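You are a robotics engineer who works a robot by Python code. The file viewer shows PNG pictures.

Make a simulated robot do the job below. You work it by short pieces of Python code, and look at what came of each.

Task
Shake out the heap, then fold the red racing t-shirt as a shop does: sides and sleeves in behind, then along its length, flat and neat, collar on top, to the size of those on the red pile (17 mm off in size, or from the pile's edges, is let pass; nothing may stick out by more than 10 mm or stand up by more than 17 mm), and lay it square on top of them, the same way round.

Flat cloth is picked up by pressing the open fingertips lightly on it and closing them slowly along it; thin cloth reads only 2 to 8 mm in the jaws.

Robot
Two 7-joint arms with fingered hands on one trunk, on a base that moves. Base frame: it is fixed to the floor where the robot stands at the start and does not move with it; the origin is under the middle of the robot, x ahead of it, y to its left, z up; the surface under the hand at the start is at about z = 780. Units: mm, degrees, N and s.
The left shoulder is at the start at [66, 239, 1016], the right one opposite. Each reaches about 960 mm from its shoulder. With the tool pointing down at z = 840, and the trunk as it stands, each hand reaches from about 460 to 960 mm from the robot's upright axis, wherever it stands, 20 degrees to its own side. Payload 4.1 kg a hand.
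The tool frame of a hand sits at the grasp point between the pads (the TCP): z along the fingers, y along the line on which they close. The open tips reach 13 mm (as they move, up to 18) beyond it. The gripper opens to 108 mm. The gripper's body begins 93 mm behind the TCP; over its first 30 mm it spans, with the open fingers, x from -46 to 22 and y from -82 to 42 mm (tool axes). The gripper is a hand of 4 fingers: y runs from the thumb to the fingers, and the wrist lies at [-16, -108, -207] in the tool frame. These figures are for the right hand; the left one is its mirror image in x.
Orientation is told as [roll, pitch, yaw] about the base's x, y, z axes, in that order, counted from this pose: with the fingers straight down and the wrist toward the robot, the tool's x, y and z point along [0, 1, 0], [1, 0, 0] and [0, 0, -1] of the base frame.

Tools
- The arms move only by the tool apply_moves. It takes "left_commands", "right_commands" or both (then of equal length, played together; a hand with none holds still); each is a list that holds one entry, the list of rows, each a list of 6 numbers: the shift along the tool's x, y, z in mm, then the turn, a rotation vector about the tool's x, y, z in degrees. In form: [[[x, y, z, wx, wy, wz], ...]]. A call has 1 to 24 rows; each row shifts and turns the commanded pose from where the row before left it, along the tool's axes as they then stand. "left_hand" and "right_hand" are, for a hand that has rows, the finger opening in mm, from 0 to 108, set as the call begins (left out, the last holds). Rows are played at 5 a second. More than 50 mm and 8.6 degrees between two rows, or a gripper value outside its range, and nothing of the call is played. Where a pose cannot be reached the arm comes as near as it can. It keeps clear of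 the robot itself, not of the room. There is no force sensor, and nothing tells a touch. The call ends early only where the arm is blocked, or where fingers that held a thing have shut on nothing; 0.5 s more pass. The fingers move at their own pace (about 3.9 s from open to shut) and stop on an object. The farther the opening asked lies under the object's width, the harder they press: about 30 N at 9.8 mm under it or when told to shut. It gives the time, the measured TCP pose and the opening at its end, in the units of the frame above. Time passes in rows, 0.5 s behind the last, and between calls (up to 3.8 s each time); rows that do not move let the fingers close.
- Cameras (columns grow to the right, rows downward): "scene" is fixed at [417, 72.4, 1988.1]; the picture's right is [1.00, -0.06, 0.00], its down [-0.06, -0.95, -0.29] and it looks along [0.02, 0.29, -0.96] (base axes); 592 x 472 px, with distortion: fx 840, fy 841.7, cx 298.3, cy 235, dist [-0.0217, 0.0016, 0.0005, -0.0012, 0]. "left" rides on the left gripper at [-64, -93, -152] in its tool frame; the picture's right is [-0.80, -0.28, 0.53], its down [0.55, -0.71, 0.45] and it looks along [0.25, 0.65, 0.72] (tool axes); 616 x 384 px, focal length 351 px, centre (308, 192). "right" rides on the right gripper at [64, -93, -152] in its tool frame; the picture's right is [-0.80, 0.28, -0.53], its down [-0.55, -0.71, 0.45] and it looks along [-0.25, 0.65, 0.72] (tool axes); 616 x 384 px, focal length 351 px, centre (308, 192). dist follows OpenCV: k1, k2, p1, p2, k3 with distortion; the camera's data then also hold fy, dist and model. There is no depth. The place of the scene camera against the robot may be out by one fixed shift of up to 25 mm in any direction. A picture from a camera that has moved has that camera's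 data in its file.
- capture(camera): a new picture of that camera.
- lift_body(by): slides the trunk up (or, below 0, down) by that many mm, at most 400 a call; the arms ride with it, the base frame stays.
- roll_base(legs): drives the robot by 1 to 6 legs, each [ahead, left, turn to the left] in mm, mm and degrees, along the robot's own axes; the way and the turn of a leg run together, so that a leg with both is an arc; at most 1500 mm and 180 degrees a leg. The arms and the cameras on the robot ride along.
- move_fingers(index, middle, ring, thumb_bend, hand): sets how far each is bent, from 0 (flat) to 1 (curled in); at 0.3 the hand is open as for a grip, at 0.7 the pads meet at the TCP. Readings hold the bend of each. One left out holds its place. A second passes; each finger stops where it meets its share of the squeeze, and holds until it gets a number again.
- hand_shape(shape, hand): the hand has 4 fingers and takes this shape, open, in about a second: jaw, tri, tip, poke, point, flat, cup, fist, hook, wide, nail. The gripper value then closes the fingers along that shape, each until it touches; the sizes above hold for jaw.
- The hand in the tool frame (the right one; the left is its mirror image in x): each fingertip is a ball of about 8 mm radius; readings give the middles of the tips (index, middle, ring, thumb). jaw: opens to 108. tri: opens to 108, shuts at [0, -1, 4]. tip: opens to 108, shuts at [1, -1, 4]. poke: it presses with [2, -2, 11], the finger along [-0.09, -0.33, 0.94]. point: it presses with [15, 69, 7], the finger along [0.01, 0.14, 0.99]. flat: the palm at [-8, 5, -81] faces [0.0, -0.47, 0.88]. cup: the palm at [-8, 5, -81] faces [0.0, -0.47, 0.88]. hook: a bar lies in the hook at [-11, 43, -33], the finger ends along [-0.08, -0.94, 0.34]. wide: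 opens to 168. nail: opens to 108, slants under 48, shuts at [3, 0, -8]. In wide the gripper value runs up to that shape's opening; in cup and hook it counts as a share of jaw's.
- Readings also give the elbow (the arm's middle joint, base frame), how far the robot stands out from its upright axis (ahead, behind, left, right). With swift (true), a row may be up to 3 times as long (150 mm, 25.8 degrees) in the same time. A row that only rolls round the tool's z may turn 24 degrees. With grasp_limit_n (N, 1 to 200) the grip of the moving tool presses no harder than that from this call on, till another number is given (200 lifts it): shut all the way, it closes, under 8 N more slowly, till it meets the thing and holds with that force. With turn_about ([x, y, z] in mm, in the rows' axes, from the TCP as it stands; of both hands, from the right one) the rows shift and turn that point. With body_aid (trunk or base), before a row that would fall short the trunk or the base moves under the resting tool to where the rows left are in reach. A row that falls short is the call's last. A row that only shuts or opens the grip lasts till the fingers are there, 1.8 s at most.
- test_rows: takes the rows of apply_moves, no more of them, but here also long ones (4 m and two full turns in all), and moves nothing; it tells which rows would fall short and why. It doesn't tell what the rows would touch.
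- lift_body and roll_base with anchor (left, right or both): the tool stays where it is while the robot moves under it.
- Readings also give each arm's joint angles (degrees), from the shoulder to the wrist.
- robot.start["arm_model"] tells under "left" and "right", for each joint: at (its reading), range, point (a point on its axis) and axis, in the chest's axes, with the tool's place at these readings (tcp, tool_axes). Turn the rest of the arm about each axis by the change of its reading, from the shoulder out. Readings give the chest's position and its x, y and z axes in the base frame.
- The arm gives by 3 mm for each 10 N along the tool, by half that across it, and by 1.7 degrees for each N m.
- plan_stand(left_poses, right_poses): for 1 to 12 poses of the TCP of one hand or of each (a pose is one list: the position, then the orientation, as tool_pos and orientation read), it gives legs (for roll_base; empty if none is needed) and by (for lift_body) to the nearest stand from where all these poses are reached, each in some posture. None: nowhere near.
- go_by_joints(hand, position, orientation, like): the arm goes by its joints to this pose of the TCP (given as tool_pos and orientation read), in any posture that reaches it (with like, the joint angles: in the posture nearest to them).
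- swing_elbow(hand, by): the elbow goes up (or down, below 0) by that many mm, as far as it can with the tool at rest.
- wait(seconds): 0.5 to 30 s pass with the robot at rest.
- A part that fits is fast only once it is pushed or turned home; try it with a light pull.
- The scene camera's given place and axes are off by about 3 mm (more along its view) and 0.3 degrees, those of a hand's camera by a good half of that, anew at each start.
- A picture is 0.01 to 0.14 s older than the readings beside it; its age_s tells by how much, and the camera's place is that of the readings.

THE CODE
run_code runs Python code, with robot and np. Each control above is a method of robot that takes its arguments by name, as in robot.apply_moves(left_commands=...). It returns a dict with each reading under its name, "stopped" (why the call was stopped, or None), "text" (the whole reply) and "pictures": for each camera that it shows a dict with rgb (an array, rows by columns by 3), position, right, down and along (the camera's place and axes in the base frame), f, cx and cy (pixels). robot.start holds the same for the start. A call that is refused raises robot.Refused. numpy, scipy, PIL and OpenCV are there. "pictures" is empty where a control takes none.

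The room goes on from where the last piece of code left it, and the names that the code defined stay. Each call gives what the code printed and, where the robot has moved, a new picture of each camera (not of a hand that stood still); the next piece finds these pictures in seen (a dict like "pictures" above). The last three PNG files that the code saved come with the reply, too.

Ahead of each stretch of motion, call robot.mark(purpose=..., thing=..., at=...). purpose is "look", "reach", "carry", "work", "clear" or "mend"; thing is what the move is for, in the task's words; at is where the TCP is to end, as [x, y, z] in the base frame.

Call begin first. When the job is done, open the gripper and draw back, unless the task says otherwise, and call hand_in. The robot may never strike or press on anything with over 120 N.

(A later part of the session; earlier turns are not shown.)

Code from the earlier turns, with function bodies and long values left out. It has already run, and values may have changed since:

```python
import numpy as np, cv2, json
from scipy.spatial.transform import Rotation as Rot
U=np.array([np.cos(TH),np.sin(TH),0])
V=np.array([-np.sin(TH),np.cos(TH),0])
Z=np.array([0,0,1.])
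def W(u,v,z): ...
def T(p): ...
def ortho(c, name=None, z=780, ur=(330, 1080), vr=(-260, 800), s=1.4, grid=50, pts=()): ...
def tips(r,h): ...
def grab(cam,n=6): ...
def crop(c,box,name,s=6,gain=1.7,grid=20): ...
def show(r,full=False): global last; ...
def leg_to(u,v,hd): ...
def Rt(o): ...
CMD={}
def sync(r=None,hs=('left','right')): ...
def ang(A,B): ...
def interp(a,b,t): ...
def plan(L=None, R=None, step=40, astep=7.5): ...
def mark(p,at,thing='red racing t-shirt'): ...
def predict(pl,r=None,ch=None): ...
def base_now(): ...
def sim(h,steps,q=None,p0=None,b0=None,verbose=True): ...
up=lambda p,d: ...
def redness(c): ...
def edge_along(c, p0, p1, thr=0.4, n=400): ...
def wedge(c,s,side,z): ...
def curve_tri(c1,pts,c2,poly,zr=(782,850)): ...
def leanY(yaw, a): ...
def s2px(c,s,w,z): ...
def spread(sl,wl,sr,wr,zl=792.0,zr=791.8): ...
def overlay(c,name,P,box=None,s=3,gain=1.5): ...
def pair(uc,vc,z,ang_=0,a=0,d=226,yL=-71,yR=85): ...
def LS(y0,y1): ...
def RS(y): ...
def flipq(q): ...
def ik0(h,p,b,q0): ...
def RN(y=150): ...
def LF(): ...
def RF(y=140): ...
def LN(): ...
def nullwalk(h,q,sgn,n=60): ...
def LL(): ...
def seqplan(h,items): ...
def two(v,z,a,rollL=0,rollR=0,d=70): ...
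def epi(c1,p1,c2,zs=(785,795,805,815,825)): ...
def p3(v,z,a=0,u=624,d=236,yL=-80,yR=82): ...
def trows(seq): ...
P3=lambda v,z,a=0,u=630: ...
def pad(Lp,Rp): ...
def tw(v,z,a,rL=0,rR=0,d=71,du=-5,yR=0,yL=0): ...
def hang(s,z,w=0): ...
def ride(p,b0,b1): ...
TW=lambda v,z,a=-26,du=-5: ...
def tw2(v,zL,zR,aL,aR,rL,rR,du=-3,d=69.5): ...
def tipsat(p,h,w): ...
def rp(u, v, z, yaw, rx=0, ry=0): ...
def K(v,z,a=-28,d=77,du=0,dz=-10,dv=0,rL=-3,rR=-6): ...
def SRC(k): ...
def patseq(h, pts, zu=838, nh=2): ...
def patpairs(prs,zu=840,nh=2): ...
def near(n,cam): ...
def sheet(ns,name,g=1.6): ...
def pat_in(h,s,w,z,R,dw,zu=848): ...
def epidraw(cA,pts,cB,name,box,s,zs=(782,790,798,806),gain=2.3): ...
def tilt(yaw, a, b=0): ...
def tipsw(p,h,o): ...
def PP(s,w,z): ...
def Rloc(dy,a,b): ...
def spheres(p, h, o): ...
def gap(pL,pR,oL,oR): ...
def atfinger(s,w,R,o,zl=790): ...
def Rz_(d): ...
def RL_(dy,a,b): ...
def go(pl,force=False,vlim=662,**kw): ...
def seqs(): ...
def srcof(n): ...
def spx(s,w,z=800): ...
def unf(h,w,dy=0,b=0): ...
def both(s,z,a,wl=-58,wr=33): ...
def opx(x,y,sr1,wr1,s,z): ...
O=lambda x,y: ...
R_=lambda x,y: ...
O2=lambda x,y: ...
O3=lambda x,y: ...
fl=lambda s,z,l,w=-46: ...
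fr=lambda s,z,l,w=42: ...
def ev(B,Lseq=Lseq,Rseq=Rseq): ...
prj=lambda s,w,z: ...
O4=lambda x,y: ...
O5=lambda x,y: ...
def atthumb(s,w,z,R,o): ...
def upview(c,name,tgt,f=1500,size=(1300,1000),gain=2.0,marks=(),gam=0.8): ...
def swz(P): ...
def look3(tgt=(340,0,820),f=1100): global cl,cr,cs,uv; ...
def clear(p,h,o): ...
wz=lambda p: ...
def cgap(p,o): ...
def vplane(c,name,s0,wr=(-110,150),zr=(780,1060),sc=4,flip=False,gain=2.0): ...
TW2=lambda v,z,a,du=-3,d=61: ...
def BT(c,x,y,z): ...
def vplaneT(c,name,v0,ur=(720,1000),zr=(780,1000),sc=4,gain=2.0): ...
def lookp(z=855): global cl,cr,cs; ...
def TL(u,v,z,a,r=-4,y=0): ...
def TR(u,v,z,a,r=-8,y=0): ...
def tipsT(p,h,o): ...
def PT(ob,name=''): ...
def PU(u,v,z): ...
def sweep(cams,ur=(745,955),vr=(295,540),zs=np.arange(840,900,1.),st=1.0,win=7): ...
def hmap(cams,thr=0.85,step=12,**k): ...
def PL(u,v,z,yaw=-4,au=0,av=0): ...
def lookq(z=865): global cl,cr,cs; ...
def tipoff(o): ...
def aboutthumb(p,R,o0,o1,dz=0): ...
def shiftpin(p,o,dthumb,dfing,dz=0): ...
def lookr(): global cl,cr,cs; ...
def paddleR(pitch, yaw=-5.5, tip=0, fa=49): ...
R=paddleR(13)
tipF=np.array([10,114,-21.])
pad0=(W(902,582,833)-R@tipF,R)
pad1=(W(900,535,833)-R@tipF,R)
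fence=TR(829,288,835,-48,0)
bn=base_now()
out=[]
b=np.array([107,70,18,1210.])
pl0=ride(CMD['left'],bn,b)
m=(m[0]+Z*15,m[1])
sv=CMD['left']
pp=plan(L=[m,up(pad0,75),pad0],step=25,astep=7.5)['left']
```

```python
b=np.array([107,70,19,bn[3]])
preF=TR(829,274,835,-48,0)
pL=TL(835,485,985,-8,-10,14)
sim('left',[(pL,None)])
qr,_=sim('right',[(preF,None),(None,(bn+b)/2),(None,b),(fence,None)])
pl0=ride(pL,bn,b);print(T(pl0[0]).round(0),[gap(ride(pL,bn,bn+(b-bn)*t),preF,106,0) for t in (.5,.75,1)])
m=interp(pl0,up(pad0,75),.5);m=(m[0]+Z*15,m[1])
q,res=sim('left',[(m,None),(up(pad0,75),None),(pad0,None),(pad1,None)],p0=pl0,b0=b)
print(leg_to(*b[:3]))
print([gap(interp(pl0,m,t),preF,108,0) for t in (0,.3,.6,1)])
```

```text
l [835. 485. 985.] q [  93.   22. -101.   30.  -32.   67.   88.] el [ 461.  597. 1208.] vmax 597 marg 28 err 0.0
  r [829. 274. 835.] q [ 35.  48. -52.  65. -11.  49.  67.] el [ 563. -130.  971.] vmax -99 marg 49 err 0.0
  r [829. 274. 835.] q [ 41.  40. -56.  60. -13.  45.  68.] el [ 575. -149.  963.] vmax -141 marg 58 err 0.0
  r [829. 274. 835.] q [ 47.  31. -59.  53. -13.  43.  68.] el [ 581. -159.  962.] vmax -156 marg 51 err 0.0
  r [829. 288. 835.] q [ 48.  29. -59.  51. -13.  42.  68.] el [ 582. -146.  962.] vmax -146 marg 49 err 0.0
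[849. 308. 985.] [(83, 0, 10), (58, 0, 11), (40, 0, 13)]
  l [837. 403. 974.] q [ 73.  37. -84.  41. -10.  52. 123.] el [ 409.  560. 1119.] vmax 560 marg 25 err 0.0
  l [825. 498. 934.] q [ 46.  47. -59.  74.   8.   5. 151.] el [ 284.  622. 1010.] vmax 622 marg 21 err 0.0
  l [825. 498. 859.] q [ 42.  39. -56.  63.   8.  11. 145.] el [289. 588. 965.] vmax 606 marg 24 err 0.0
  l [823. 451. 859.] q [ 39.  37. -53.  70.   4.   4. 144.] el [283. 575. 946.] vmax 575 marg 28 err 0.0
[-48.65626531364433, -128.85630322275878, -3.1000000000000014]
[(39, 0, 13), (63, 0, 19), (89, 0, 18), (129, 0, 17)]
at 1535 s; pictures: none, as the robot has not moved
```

```python
mark('mend',pad1,thing='red pile with the red racing t-shirt on it')
r=go(plan(L=[interp(CMD['left'],pL,.6),pL],R=[TR(850,255,839,-50,0),preF],step=[18,10],astep=5),vlim=645)
r=robot.roll_base(legs=[leg_to(*b[:3])],anchor='right');show(r);sync()
r=robot.hand_shape(shape='flat',hand='left');show(r);print(r['left_fingertips'],r['left_bend'])
cl=grab('left',2);cs=grab('scene',3)
crop(cl,(0,0,616,384),'a.png',s=2,gain=1.8);crop(cs,(280,0,592,260),'b.png',s=3,gain=1.8)
```

```text
t=1537.4 stopped=None
 left: uvz=[833.6 486.8 985.3] rpy_t=[ 11.2   6.  -79.2] w=106.9 q=[93.9, 24.3, -100.6, 34.3, -33.2, 65.2, 89.8] el=[ 456.  611. 1217.]
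 right: uvz=[829.2 274.9 834.8] rpy_t=[  4.1 -48.   84.4] w=0.0 q=[34.9, 48.6, -51.6, 66.5, -11.9, 47.7, 67.5] el=[ 561. -135.  971.]
 base uv=[107. 208.] hd=22.1 chest z=1169.6
 err {'left': [-1.4, 1.8, 0.3], 'right': [0.2, 0.9, -0.2]}
t=1540.7 stopped=None
 left: uvz=[846.2 310.9 985.7] rpy_t=[ 11.3   6.1 -82.3] w=106.9 q=[93.9, 24.2, -100.6, 34.1, -33.1, 65.3, 89.8] el=[ 475.  453. 1217.]
 right: uvz=[827.7 276.6 835.1] rpy_t=[  3.8 -47.8  84.8] w=0.0 q=[46.9, 31.5, -58.4, 55.0, -13.3, 41.4, 68.3] el=[ 580. -164.  962.]
 base uv=[106.  70.] hd=19.0 chest z=1169.6
t=1541.6 stopped=None
 left: uvz=[846.6 311.3 985.5] rpy_t=[ 11.2   6.  -82.3] w=0.0 q=[94.0, 24.2, -100.6, 34.2, -33.1, 65.3, 89.8] el=[ 476.  454. 1217.]
 right: uvz=[828.  276.7 834.8] rpy_t=[  3.8 -47.8  84.7] w=0.0 q=[46.9, 31.6, -58.4, 55.1, -13.3, 41.4, 68.3] el=[ 580. -164.  962.]
 base uv=[106.  70.] hd=19.0 chest z=1169.6
[[-12.2, 103.8, -26.0], [9.9, 110.7, -15.3], [34.3, 99.9, -19.7], [-13.5, 50.7, -25.6]] [0.0, 0.03, 0.05, 0.3]
at 1542 s; pictures: scene, right, left, a.png, b.png
```

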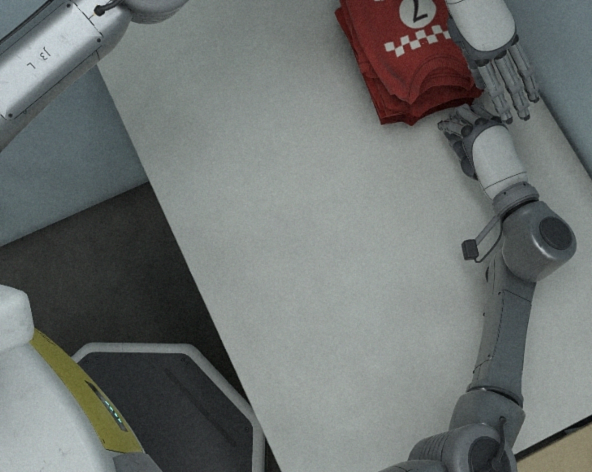

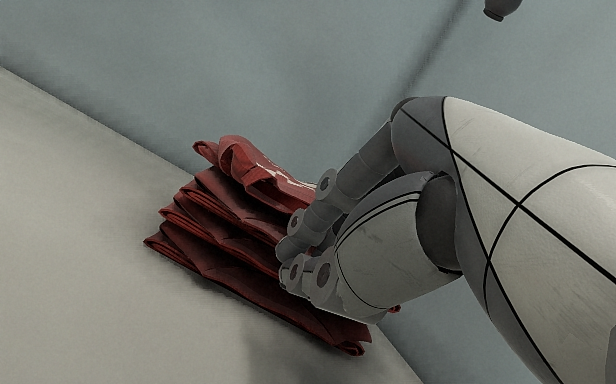

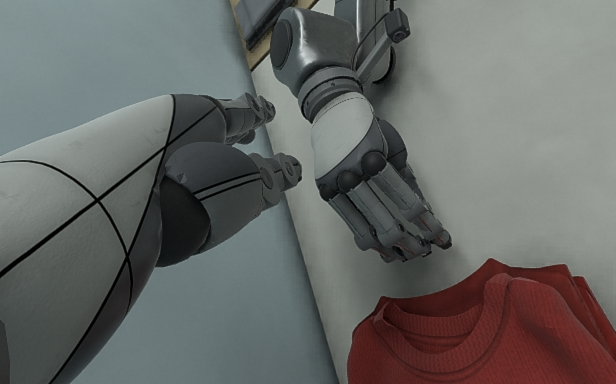

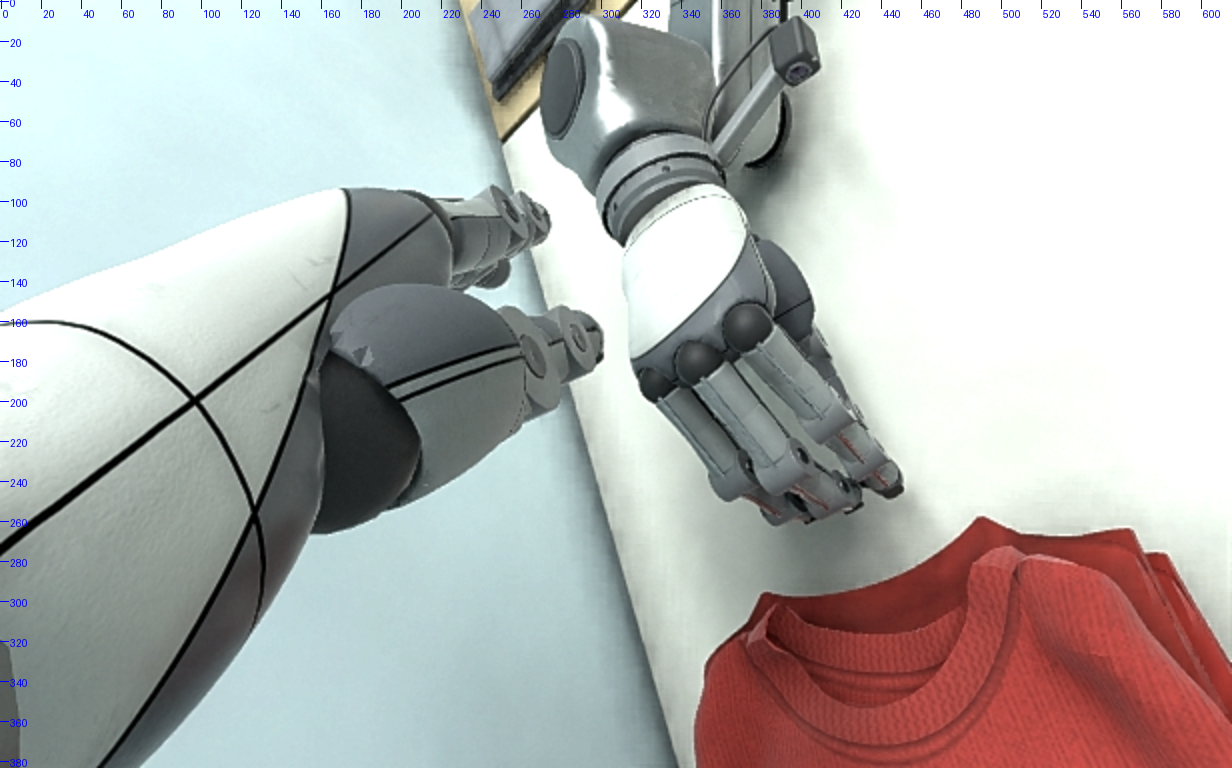

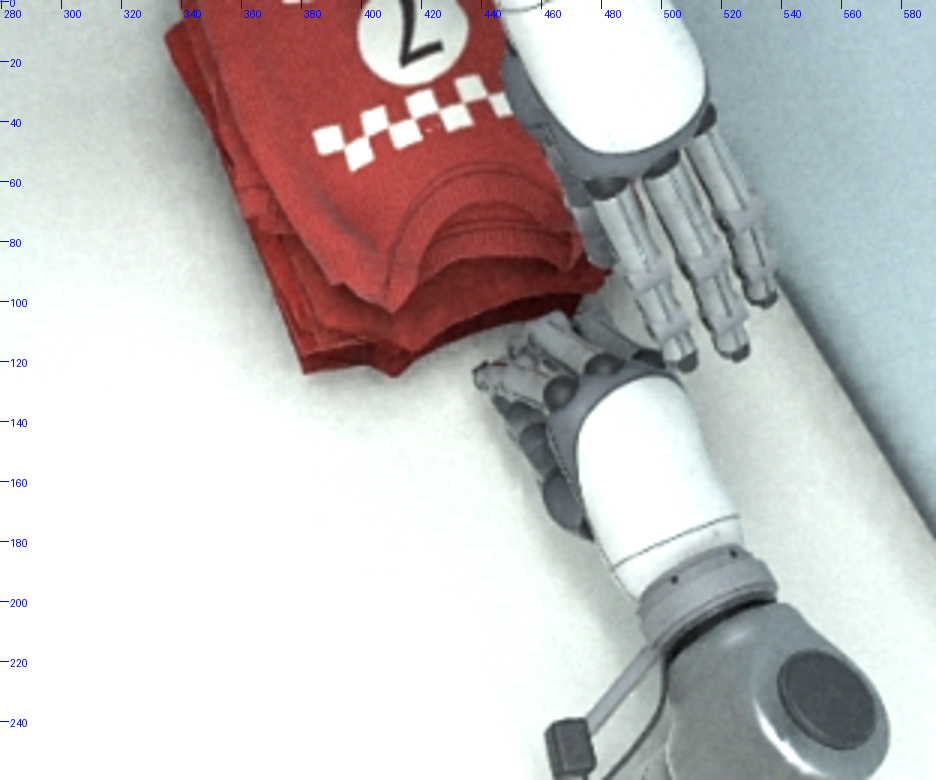

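```python
r=robot.move_fingers(index=0.04,middle=0.03,ring=0.0,thumb_bend=0.0,hand='left');show(r);print(r['left_fingertips'],r['left_bend'])
ft=np.array(r['left_fingertips']);print('f',(ft@[0,.755,.656]).round(1),'n',(ft@[0,-.656,.755]).round(1))
cl=grab('left',2);crop(cl,(100,40,400,300),'a.png',s=4,gain=1.8)
cr=grab('right',2);crop(cr,(0,0,616,384),'b.png',s=2,gain=1.8)
```

```text
t=1543.5 stopped=None
 left: uvz=[846.8 311.3 985.6] rpy_t=[ 11.2   6.  -82.3] w=166.7 q=[93.9, 24.2, -100.6, 34.0, -33.1, 65.4, 89.8] el=[ 475.  453. 1216.]
 right: uvz=[828.  276.7 834.8] rpy_t=[  3.8 -47.8  84.7] w=0.0 q=[46.9, 31.6, -58.4, 55.1, -13.3, 41.4, 68.3] el=[ 580. -164.  962.]
 base uv=[106.  70.] hd=19.0 chest z=1169.6
[[-12.2, 100.4, -20.2], [9.9, 110.7, -15.3], [36.5, 105.9, -26.6], [10.5, -80.0, -7.6]] [0.04, 0.03, 0.0, 0.09]
f [ 62.6  73.5  62.5 -65.4] n [-81.1 -84.2 -89.6  46.7]
at 1543 s; pictures: scene, left, a.png, b.png
```

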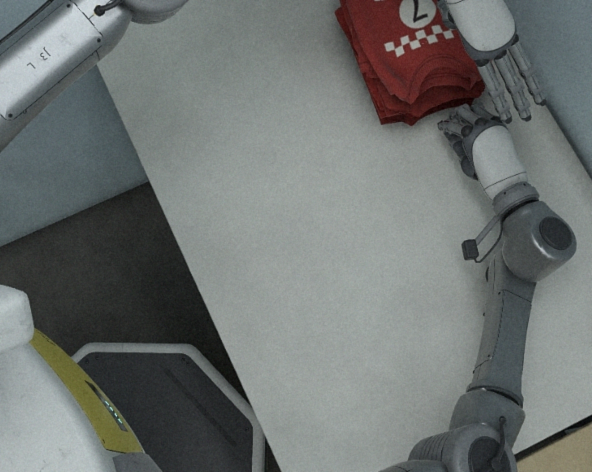

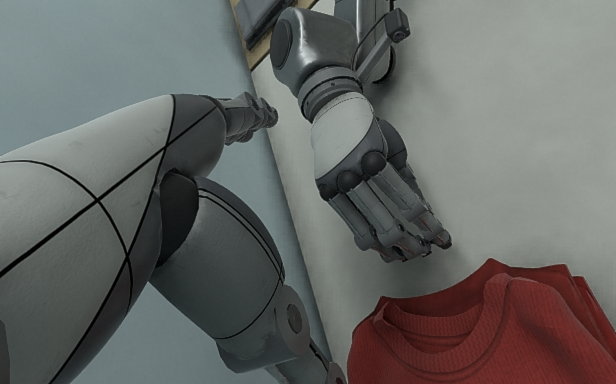

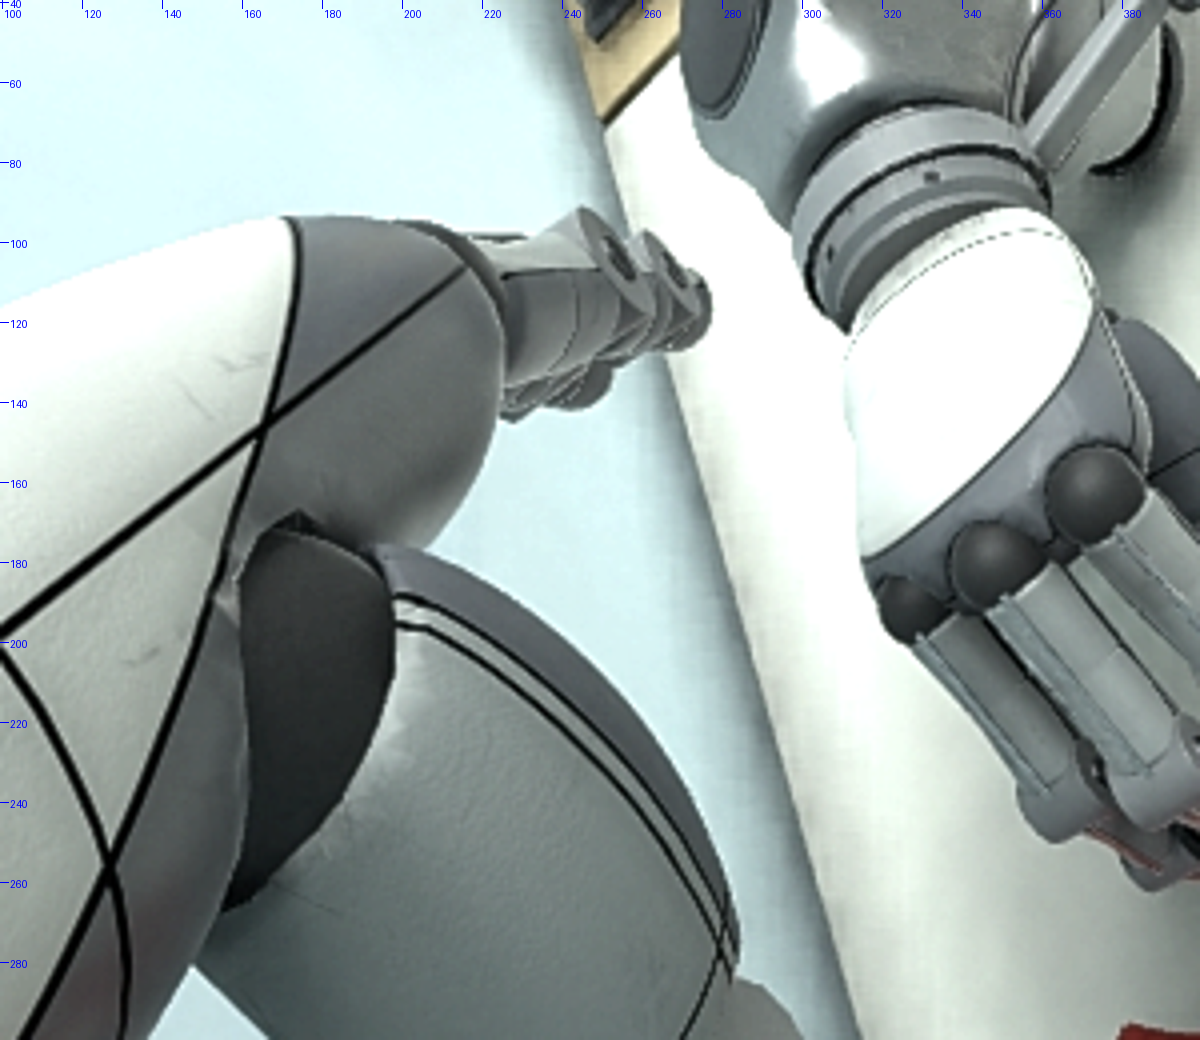

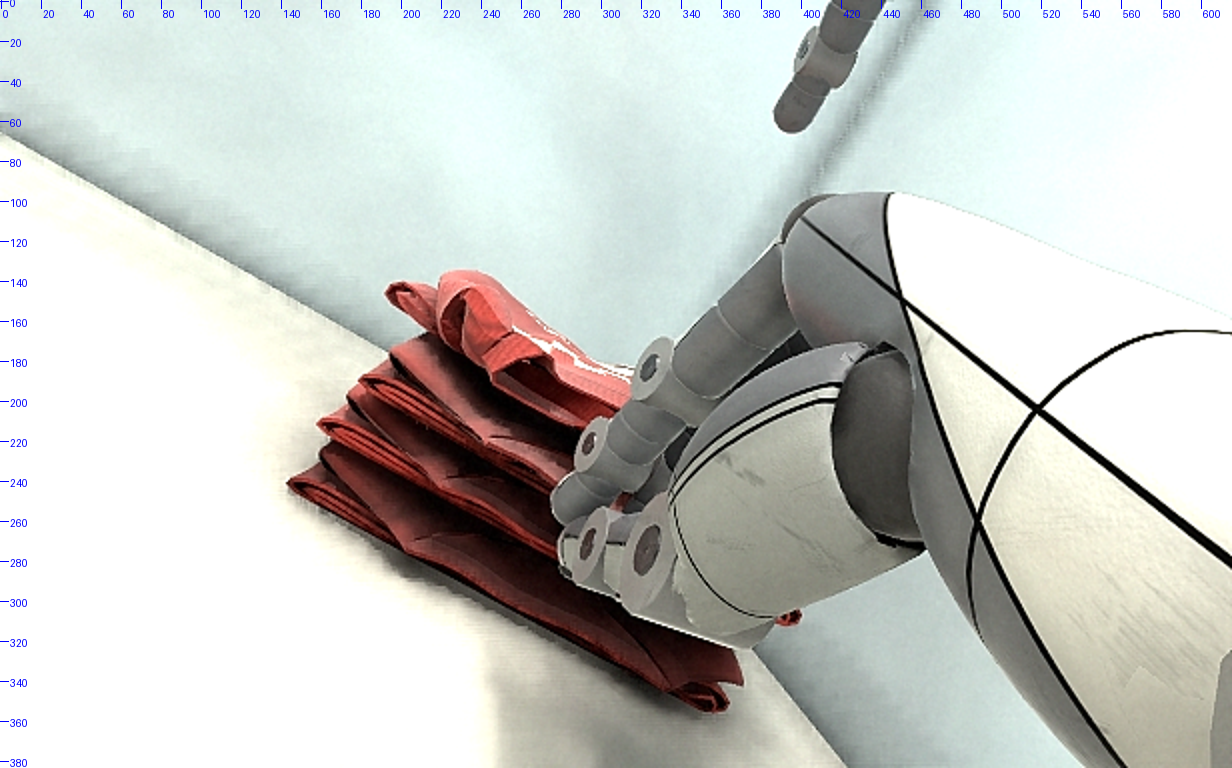

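```python
palm=np.array([8,5,-81.])
def padpose(vp,up_=782,zp=860,pitch=13,yaw=-11,tip=16):
    R=paddleR(pitch,yaw,tip);return (W(up_,vp,zp)-R@palm,R)
pts={'idx':(-12.2,100.4,-20.2),'mid':(9.9,110.7,-15.3),'ring':(36.5,105.9,-26.6),'thumb':(11,-85,-10),'thmid':(6,-72,-38),'thkn':(3,-58,-67),'palm':palm,'palm_lo':(45,5,-81),'wrist':(16,-108,-207),'cam':(-64,-93,-152)}
for tip in (16,-16):
    p=padpose(572,tip=tip);print(tip,{k:T(p[0]+p[1]@np.array(x,float)).round(0).tolist() for k,x in pts.items()})
```

```text
16 {'idx': [896.0, 572.0, 849.0], 'mid': [901.0, 568.0, 825.0], 'ring': [885.0, 569.0, 801.0], 'thumb': [747.0, 468.0, 892.0], 'thmid': [744.0, 499.0, 891.0], 'thkn': [740.0, 531.0, 887.0], 'palm': [782.0, 572.0, 860.0], 'palm_lo': [772.0, 564.0, 825.0], 'wrist': [622.0, 621.0, 885.0], 'cam': [684.0, 601.0, 957.0]}
-16 {'idx': [896.0, 560.0, 858.0], 'mid': [904.0, 568.0, 836.0], 'ring': [891.0, 584.0, 815.0], 'thumb': [734.0, 472.0, 832.0], 'thmid': [733.0, 500.0, 846.0], 'thkn': [733.0, 529.0, 859.0], 'palm': [782.0, 572.0, 860.0], 'palm_lo': [776.0, 584.0, 825.0], 'wrist': [625.0, 625.0, 896.0], 'cam': [676.0, 562.0, 952.0]}
at 1543 s; pictures: none, as the robot has not moved
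```

```python
PD=lambda vp,z=866:padpose(vp,780,z,13,-11,9)
p=PD(574);print({k:T(p[0]+p[1]@np.array(x,float)).round(0).tolist() for k,x in pts.items()})
top=up(PD(578),62)
m=interp(CMD['left'],top,.5);m=(m[0]+Z*18,m[1])
q,res=sim('left',[(m,None),(top,None),(p,None),(PD(535),None)])
pl=plan(L=[m,top,p],R=[CMD['right'],TR(828.5,282,835,-48,0),TR(829,288,835,-48,0)],step=[25,25,12],astep=7.5);print(len(pl['left']))
for x in pl['left'][::2]: print([T(x[0]+x[1]@np.array(pts[k],float)).round(0).tolist() for k in ('idx','ring','thumb','wrist')])
predict(pl)
```

```text
{'idx': [895.0, 572.0, 858.0], 'mid': [900.0, 570.0, 834.0], 'ring': [884.0, 575.0, 810.0], 'thumb': [742.0, 468.0, 885.0], 'thmid': [739.0, 499.0, 887.0], 'thkn': [737.0, 531.0, 887.0], 'palm': [780.0, 574.0, 866.0], 'palm_lo': [771.0, 570.0, 830.0], 'wrist': [621.0, 625.0, 893.0], 'cam': [681.0, 594.0, 964.0]}
  l [833. 409. 978.] q [ 74.  32. -84.  28.  -9.  64. 125.] el [ 427.  532. 1110.] vmax 532 marg 13 err 0.0
  l [819. 507. 934.] q [ 48.  47. -62.  68.   9.  15. 160.] el [ 287.  622. 1015.] vmax 622 marg 12 err 0.0
  l [819. 503. 872.] q [ 44.  41. -61.  60.  10.  20. 154.] el [294. 594. 979.] vmax 594 marg 18 err 0.0
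  l [819. 464. 872.] q [ 42.  39. -58.  66.   8.  14. 153.] el [290. 587. 965.] vmax 587 marg 19 err 0.0
28
[[851.0, 218.0, 1000.0], [899.0, 222.0, 1013.0], [837.0, 405.0, 999.0], [812.0, 416.0, 1196.0]]
[[866.0, 242.0, 1013.0], [913.0, 255.0, 1020.0], [822.0, 421.0, 985.0], [811.0, 462.0, 1179.0]]
[[881.0, 270.0, 1024.0], [926.0, 291.0, 1024.0], [807.0, 435.0, 973.0], [805.0, 505.0, 1159.0]]
[[895.0, 303.0, 1030.0], [936.0, 330.0, 1023.0], [791.0, 444.0, 963.0], [793.0, 544.0, 1135.0]]
[[907.0, 340.0, 1033.0], [942.0, 370.0, 1017.0], [777.0, 450.0, 956.0], [776.0, 577.0, 1109.0]]
[[916.0, 378.0, 1031.0], [944.0, 410.0, 1007.0], [764.0, 454.0, 952.0], [755.0, 603.0, 1083.0]]
[[921.0, 418.0, 1018.0], [942.0, 449.0, 987.0], [753.0, 457.0, 945.0], [731.0, 622.0, 1051.0]]
[[922.0, 457.0, 1002.0], [935.0, 485.0, 963.0], [745.0, 458.0, 941.0], [705.0, 635.0, 1022.0]]
[[919.0, 495.0, 981.0], [925.0, 518.0, 938.0], [740.0, 460.0, 940.0], [679.0, 640.0, 996.0]]
[[912.0, 530.0, 958.0], [910.0, 546.0, 911.0], [739.0, 463.0, 941.0], [654.0, 639.0, 976.0]]
[[901.0, 562.0, 933.0], [893.0, 569.0, 885.0], [740.0, 468.0, 945.0], [631.0, 633.0, 960.0]]
[[895.0, 575.0, 909.0], [884.0, 578.0, 861.0], [742.0, 471.0, 937.0], [621.0, 628.0, 945.0]]
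[[895.0, 574.0, 889.0], [884.0, 577.0, 841.0], [742.0, 470.0, 916.0], [621.0, 627.0, 924.0]]
[[895.0, 572.0, 868.0], [884.0, 575.0, 820.0], [742.0, 468.0, 895.0], [621.0, 625.0, 903.0]]
left q [ 44.  42. -61.  61.  11.  19. 153.] elbow [294. 597. 980.] vmax 624.0 zmin 980.0 err 0.0
right q [ 48.  30. -59.  52. -13.  42.  68.] elbow [ 585. -150.  960.] vmax -150.0 zmin 960.0 err 0.0
at 1543 s; pictures: none, as the robot has not moved
```

```python
mark('mend',PD(535),thing='red pile with the red racing t-shirt on it')
r=go(pl,vlim=645);print(r['left_fingertips'])
def looks(z=862):
    global cl,cr,cs
    cl=grab('left',6);cr=grab('right',4);cs=grab('scene',8)
    crop(cl,(150,0,616,384),'a.png',s=2.5,gain=1.9)
    upview(cr,'b.png',PU(830,380,850),f=1100,size=(1200,600),gain=2.2)
    ortho(cs,'c.png',z=z,ur=(720,990),vr=(260,600),s=3.4,grid=20)
looks()
```

```text
t=1551.3 stopped=None
 left: uvz=[820.  502.7 871.2] rpy_t=[-88.3  15.8  30.9] w=168.5 q=[45.6, 43.1, -64.0, 63.5, 18.8, 18.6, 147.3] el=[291. 604. 988.]
 right: uvz=[829.3 287.8 834.5] rpy_t=[  3.8 -47.7  84.8] w=0.0 q=[47.8, 30.2, -58.8, 53.3, -13.1, 41.5, 68.1] el=[ 581. -153.  962.]
 base uv=[106.  70.] hd=19.0 chest z=1169.0
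 err {'left': [0.7, -0.1, -1.2], 'right': [0.3, -0.2, -0.5]}
[[-12.2, 100.4, -20.2], [10.6, 109.6, -16.7], [36.5, 105.9, -26.6], [10.2, -82.0, -8.0]]
at 1551 s; pictures: scene, right, left, a.png, b.png, c.png
```

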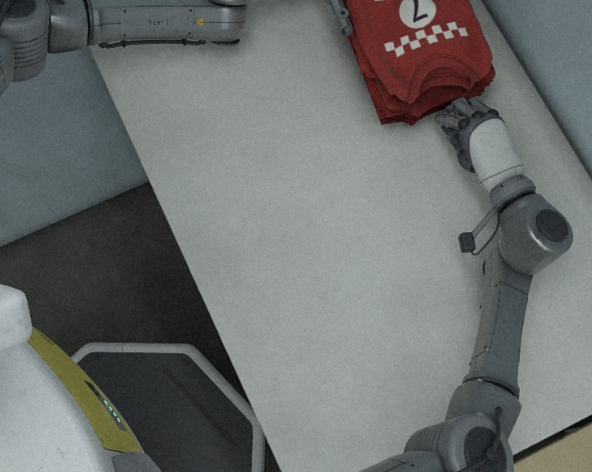

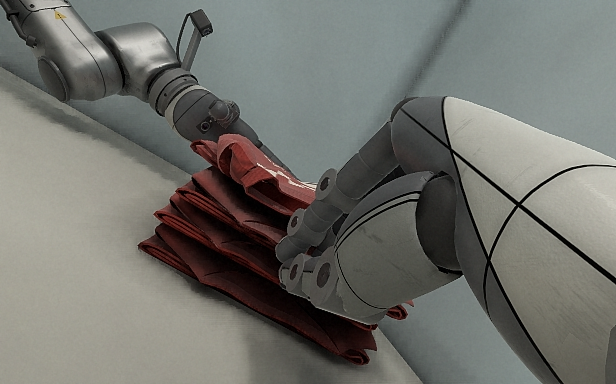

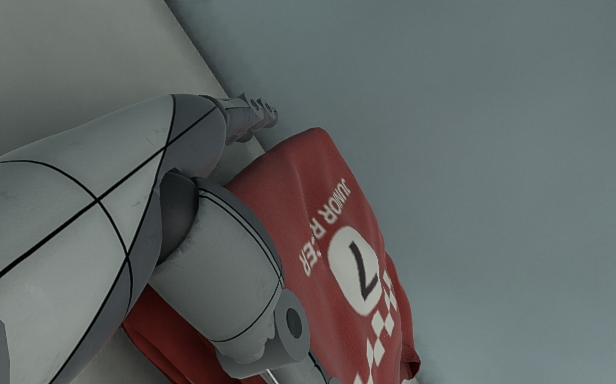

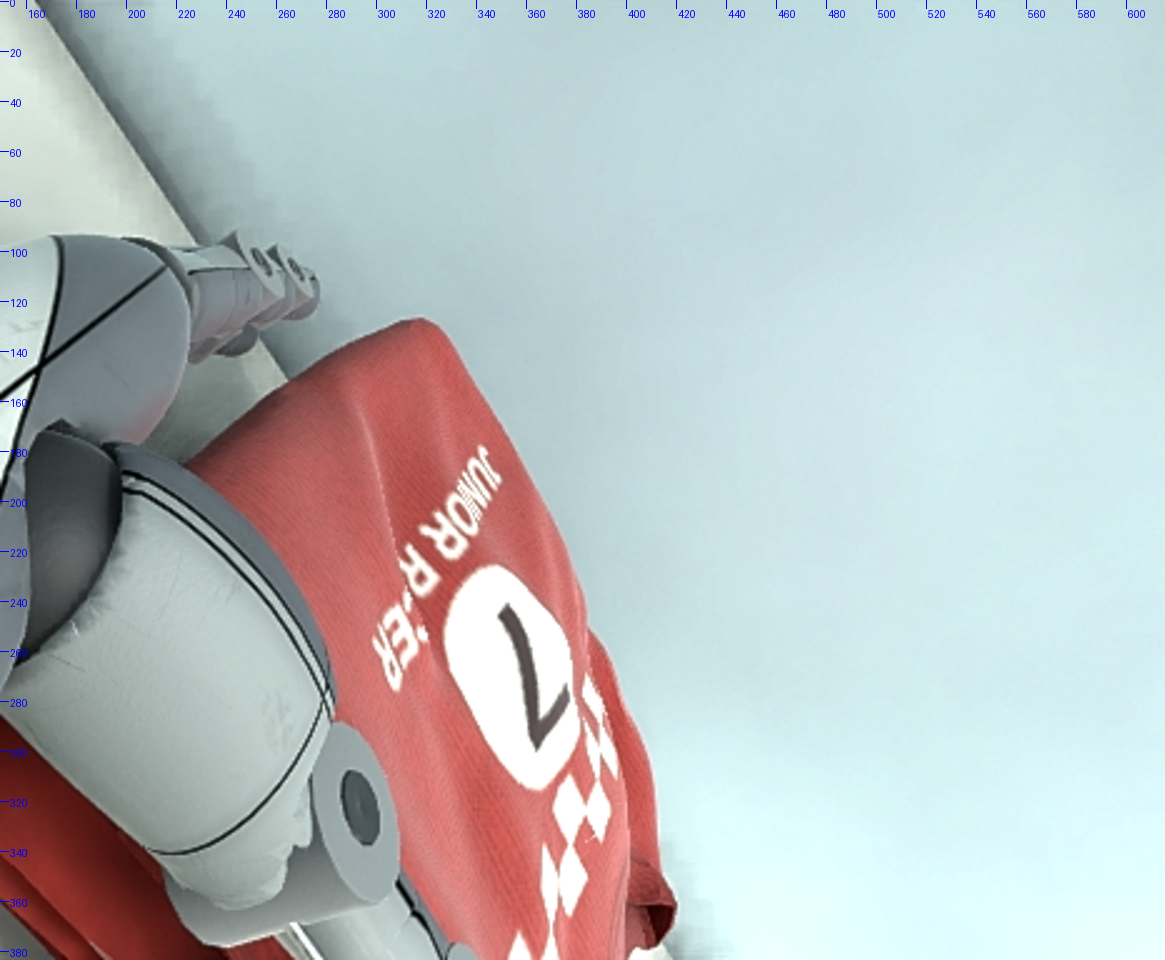

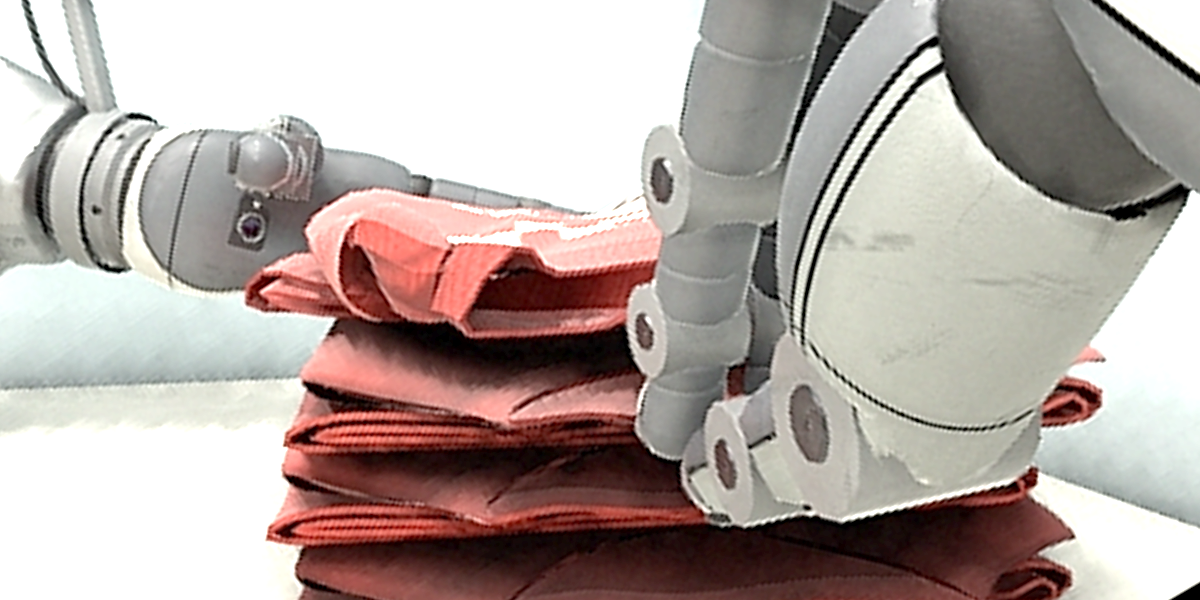

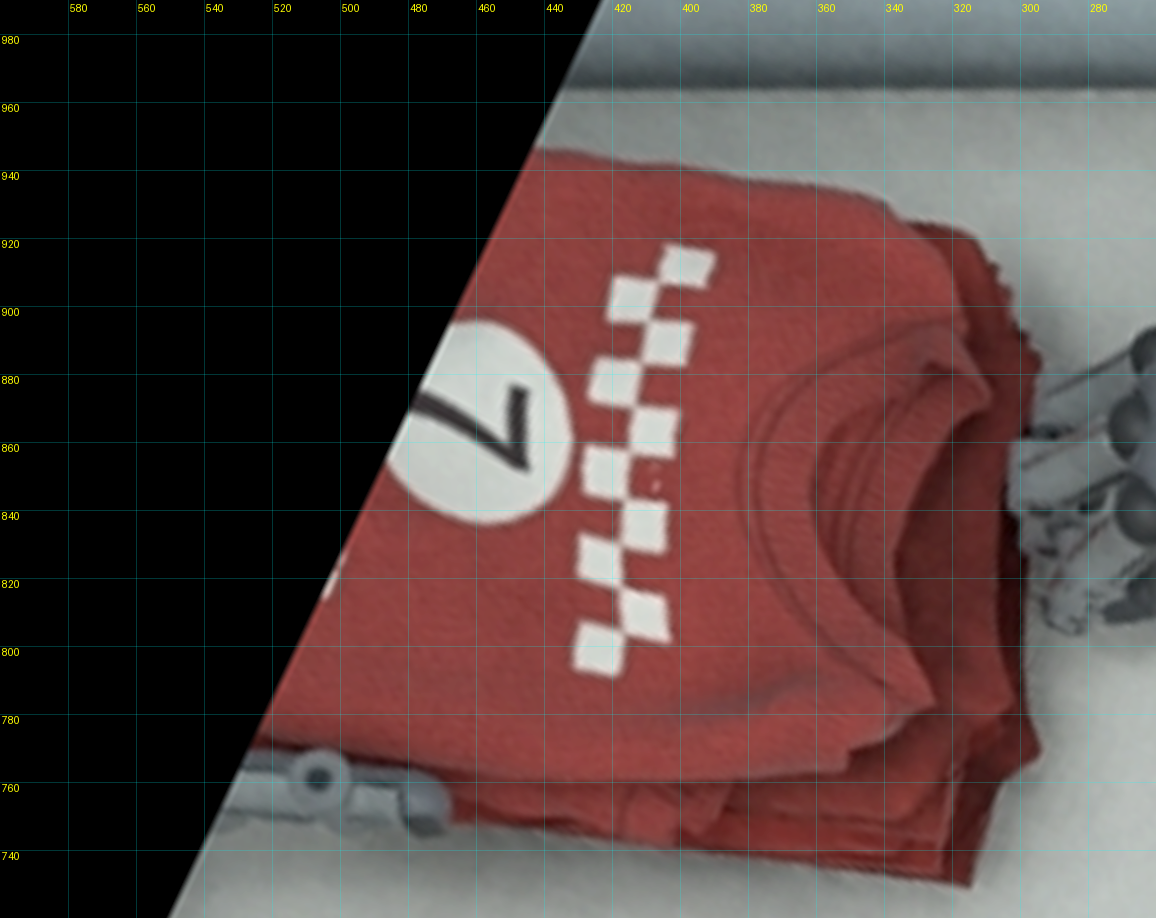

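```python
print([BT(cl,*p,862) for p in [(225,186),(265,152),(300,133),(318,126),(330,135)]])
S0=dict(cs=cs,cl=cl,cr=cr)
r=go(plan(L=[PD(560),PD(546)],step=[5,2.5]));print(r['left_fingertips'])
looks()
```

```text
[[810.0, 564.0], [858.0, 560.0], [915.0, 549.0], [955.0, 539.0], [969.0, 525.0]]
t=1553.6 stopped=None
 left: uvz=[820.1 475.1 871.5] rpy_t=[-88.3  15.8  31. ] w=168.5 q=[43.8, 41.9, -61.2, 67.9, 17.8, 13.7, 145.6] el=[288. 599. 977.]
 right: uvz=[829.3 287.9 834.5] rpy_t=[  3.8 -47.7  84.8] w=0.0 q=[47.8, 30.2, -58.8, 53.3, -13.1, 41.5, 68.1] el=[ 581. -153.  962.]
 base uv=[106.  70.] hd=19.0 chest z=1169.0
 err {'left': [0.8, 0.3, -0.9]}
[[-12.2, 100.4, -20.2], [10.6, 109.6, -16.7], [35.1, 105.3, -26.0], [10.2, -82.0, -8.0]]
at 1554 s; pictures: scene, left, a.png, b.png, c.png
```

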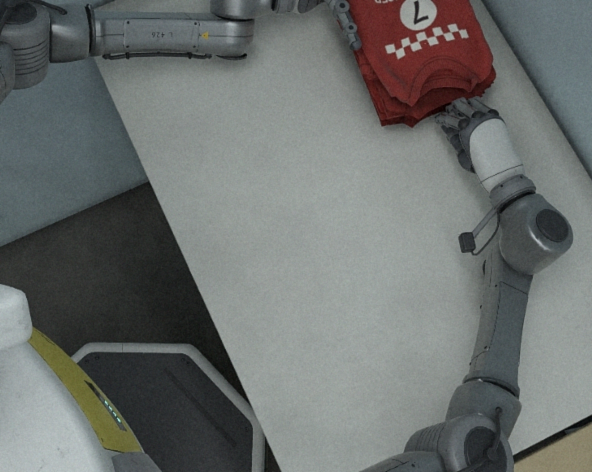

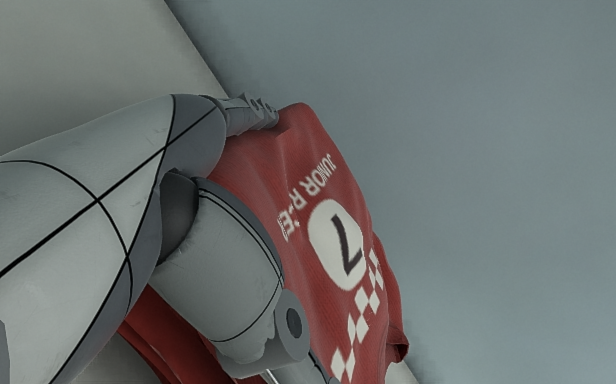

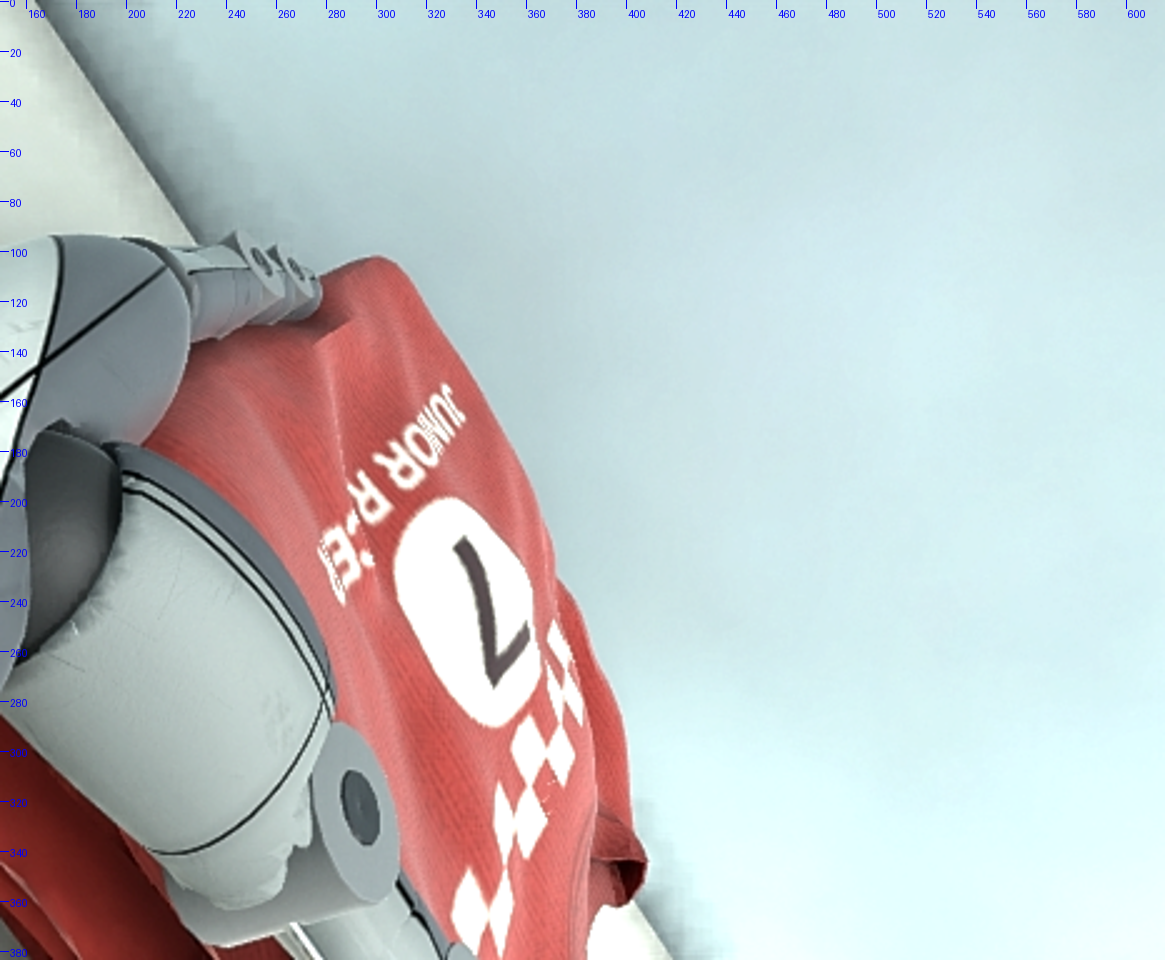

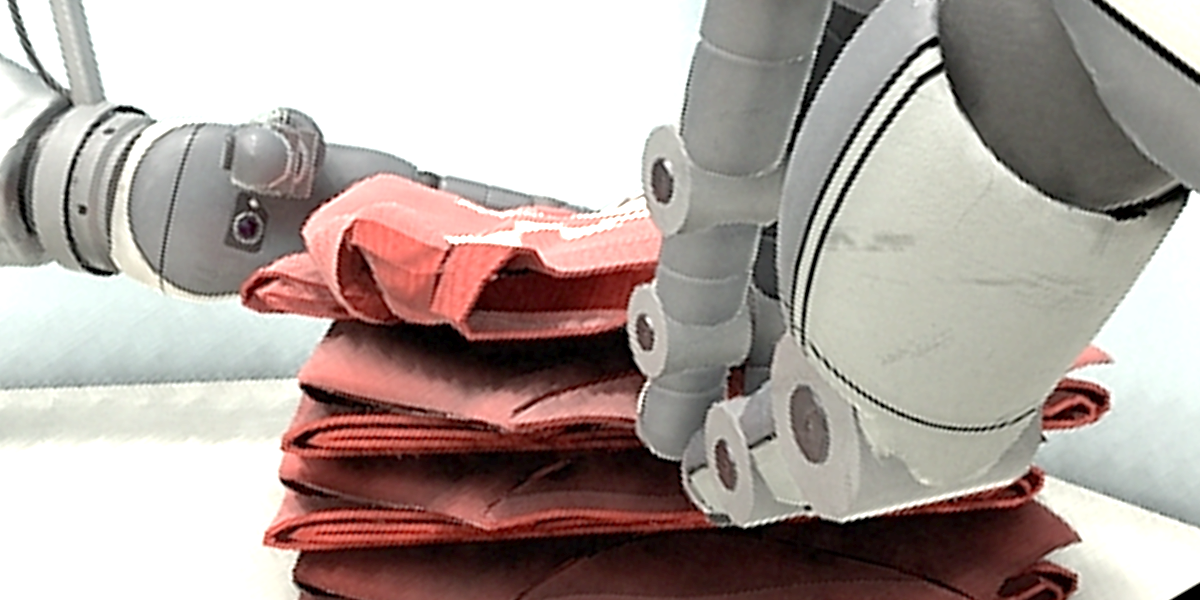

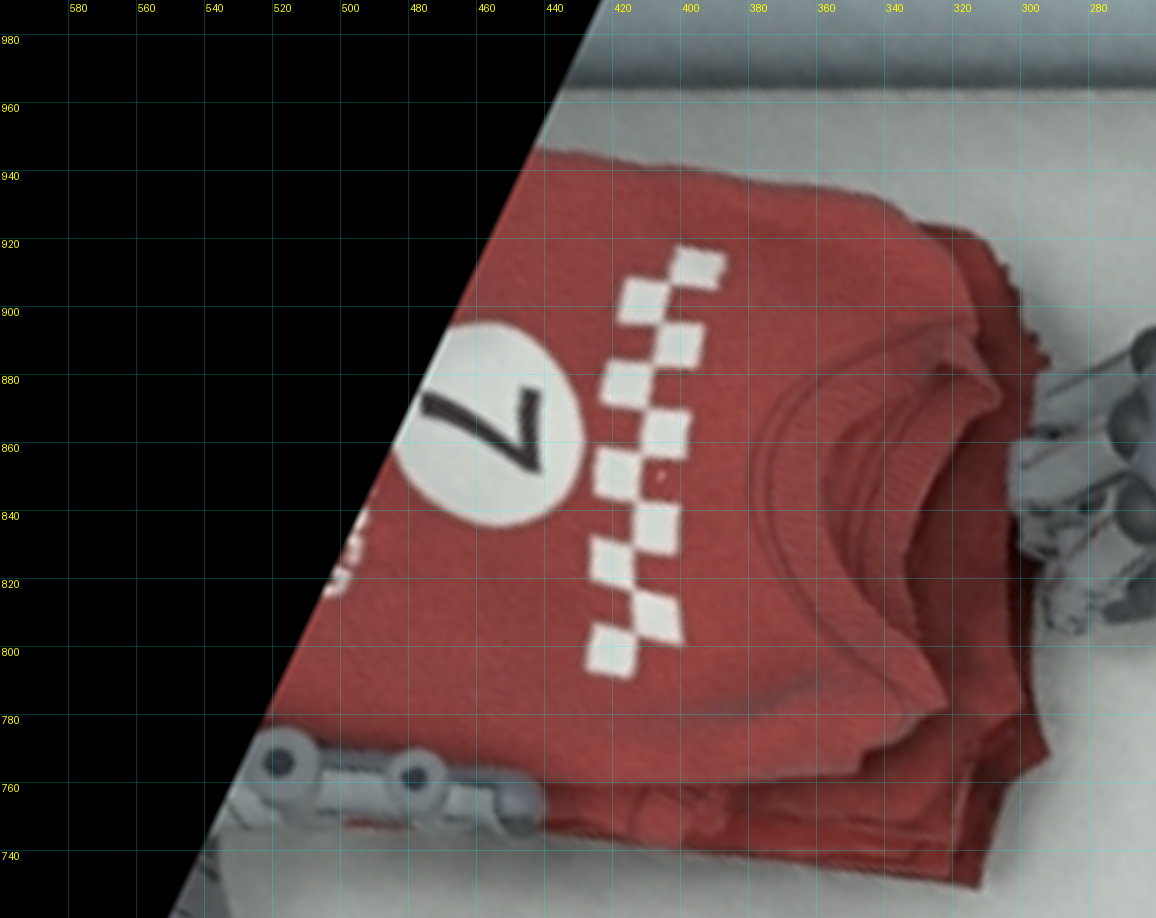

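```python
PD2=lambda vp:padpose(vp,758,866,13,-11,9)
sim('left',[(PD2(564),None)])
mark('mend',PD2(550),thing='lower shirts of the red pile')
r=go(plan(L=[PD(557),PD2(566)],step=[6,9]),vlim=645,quiet=True)
r=robot.move_fingers(ring=0.13,hand='left');show(r);print(r['left_fingertips'],[T(x).round(1).tolist() for x in tips(r,'left')])
looks()
```

```text
l [797. 493. 872.] q [ 42.  44. -61.  70.  18.  15. 146.] el [270. 610. 980.] vmax 610 marg 26 err 0.0
t=1556.4 stopped=None
 left: uvz=[798.6 494.8 871.3] rpy_t=[-88.3  15.8  30.9] w=168.5 q=[41.9, 45.2, -60.8, 70.5, 18.0, 14.9, 145.6] el=[268. 613. 981.]
 right: uvz=[829.3 287.7 834.6] rpy_t=[  3.8 -47.7  84.8] w=0.0 q=[47.8, 30.2, -58.8, 53.2, -13.1, 41.5, 68.1] el=[ 581. -153.  962.]
 base uv=[106.  70.] hd=19.0 chest z=1169.0
[[-12.2, 100.4, -20.2], [10.6, 109.6, -16.7], [32.2, 87.9, -10.3], [10.2, -82.0, -8.0]] [[874.3, 563.2, 856.3], [878.0, 562.1, 831.7], [857.9, 543.4, 816.7], [724.3, 460.0, 884.0]]
at 1556 s; pictures: scene, left, a.png, b.png, c.png
```

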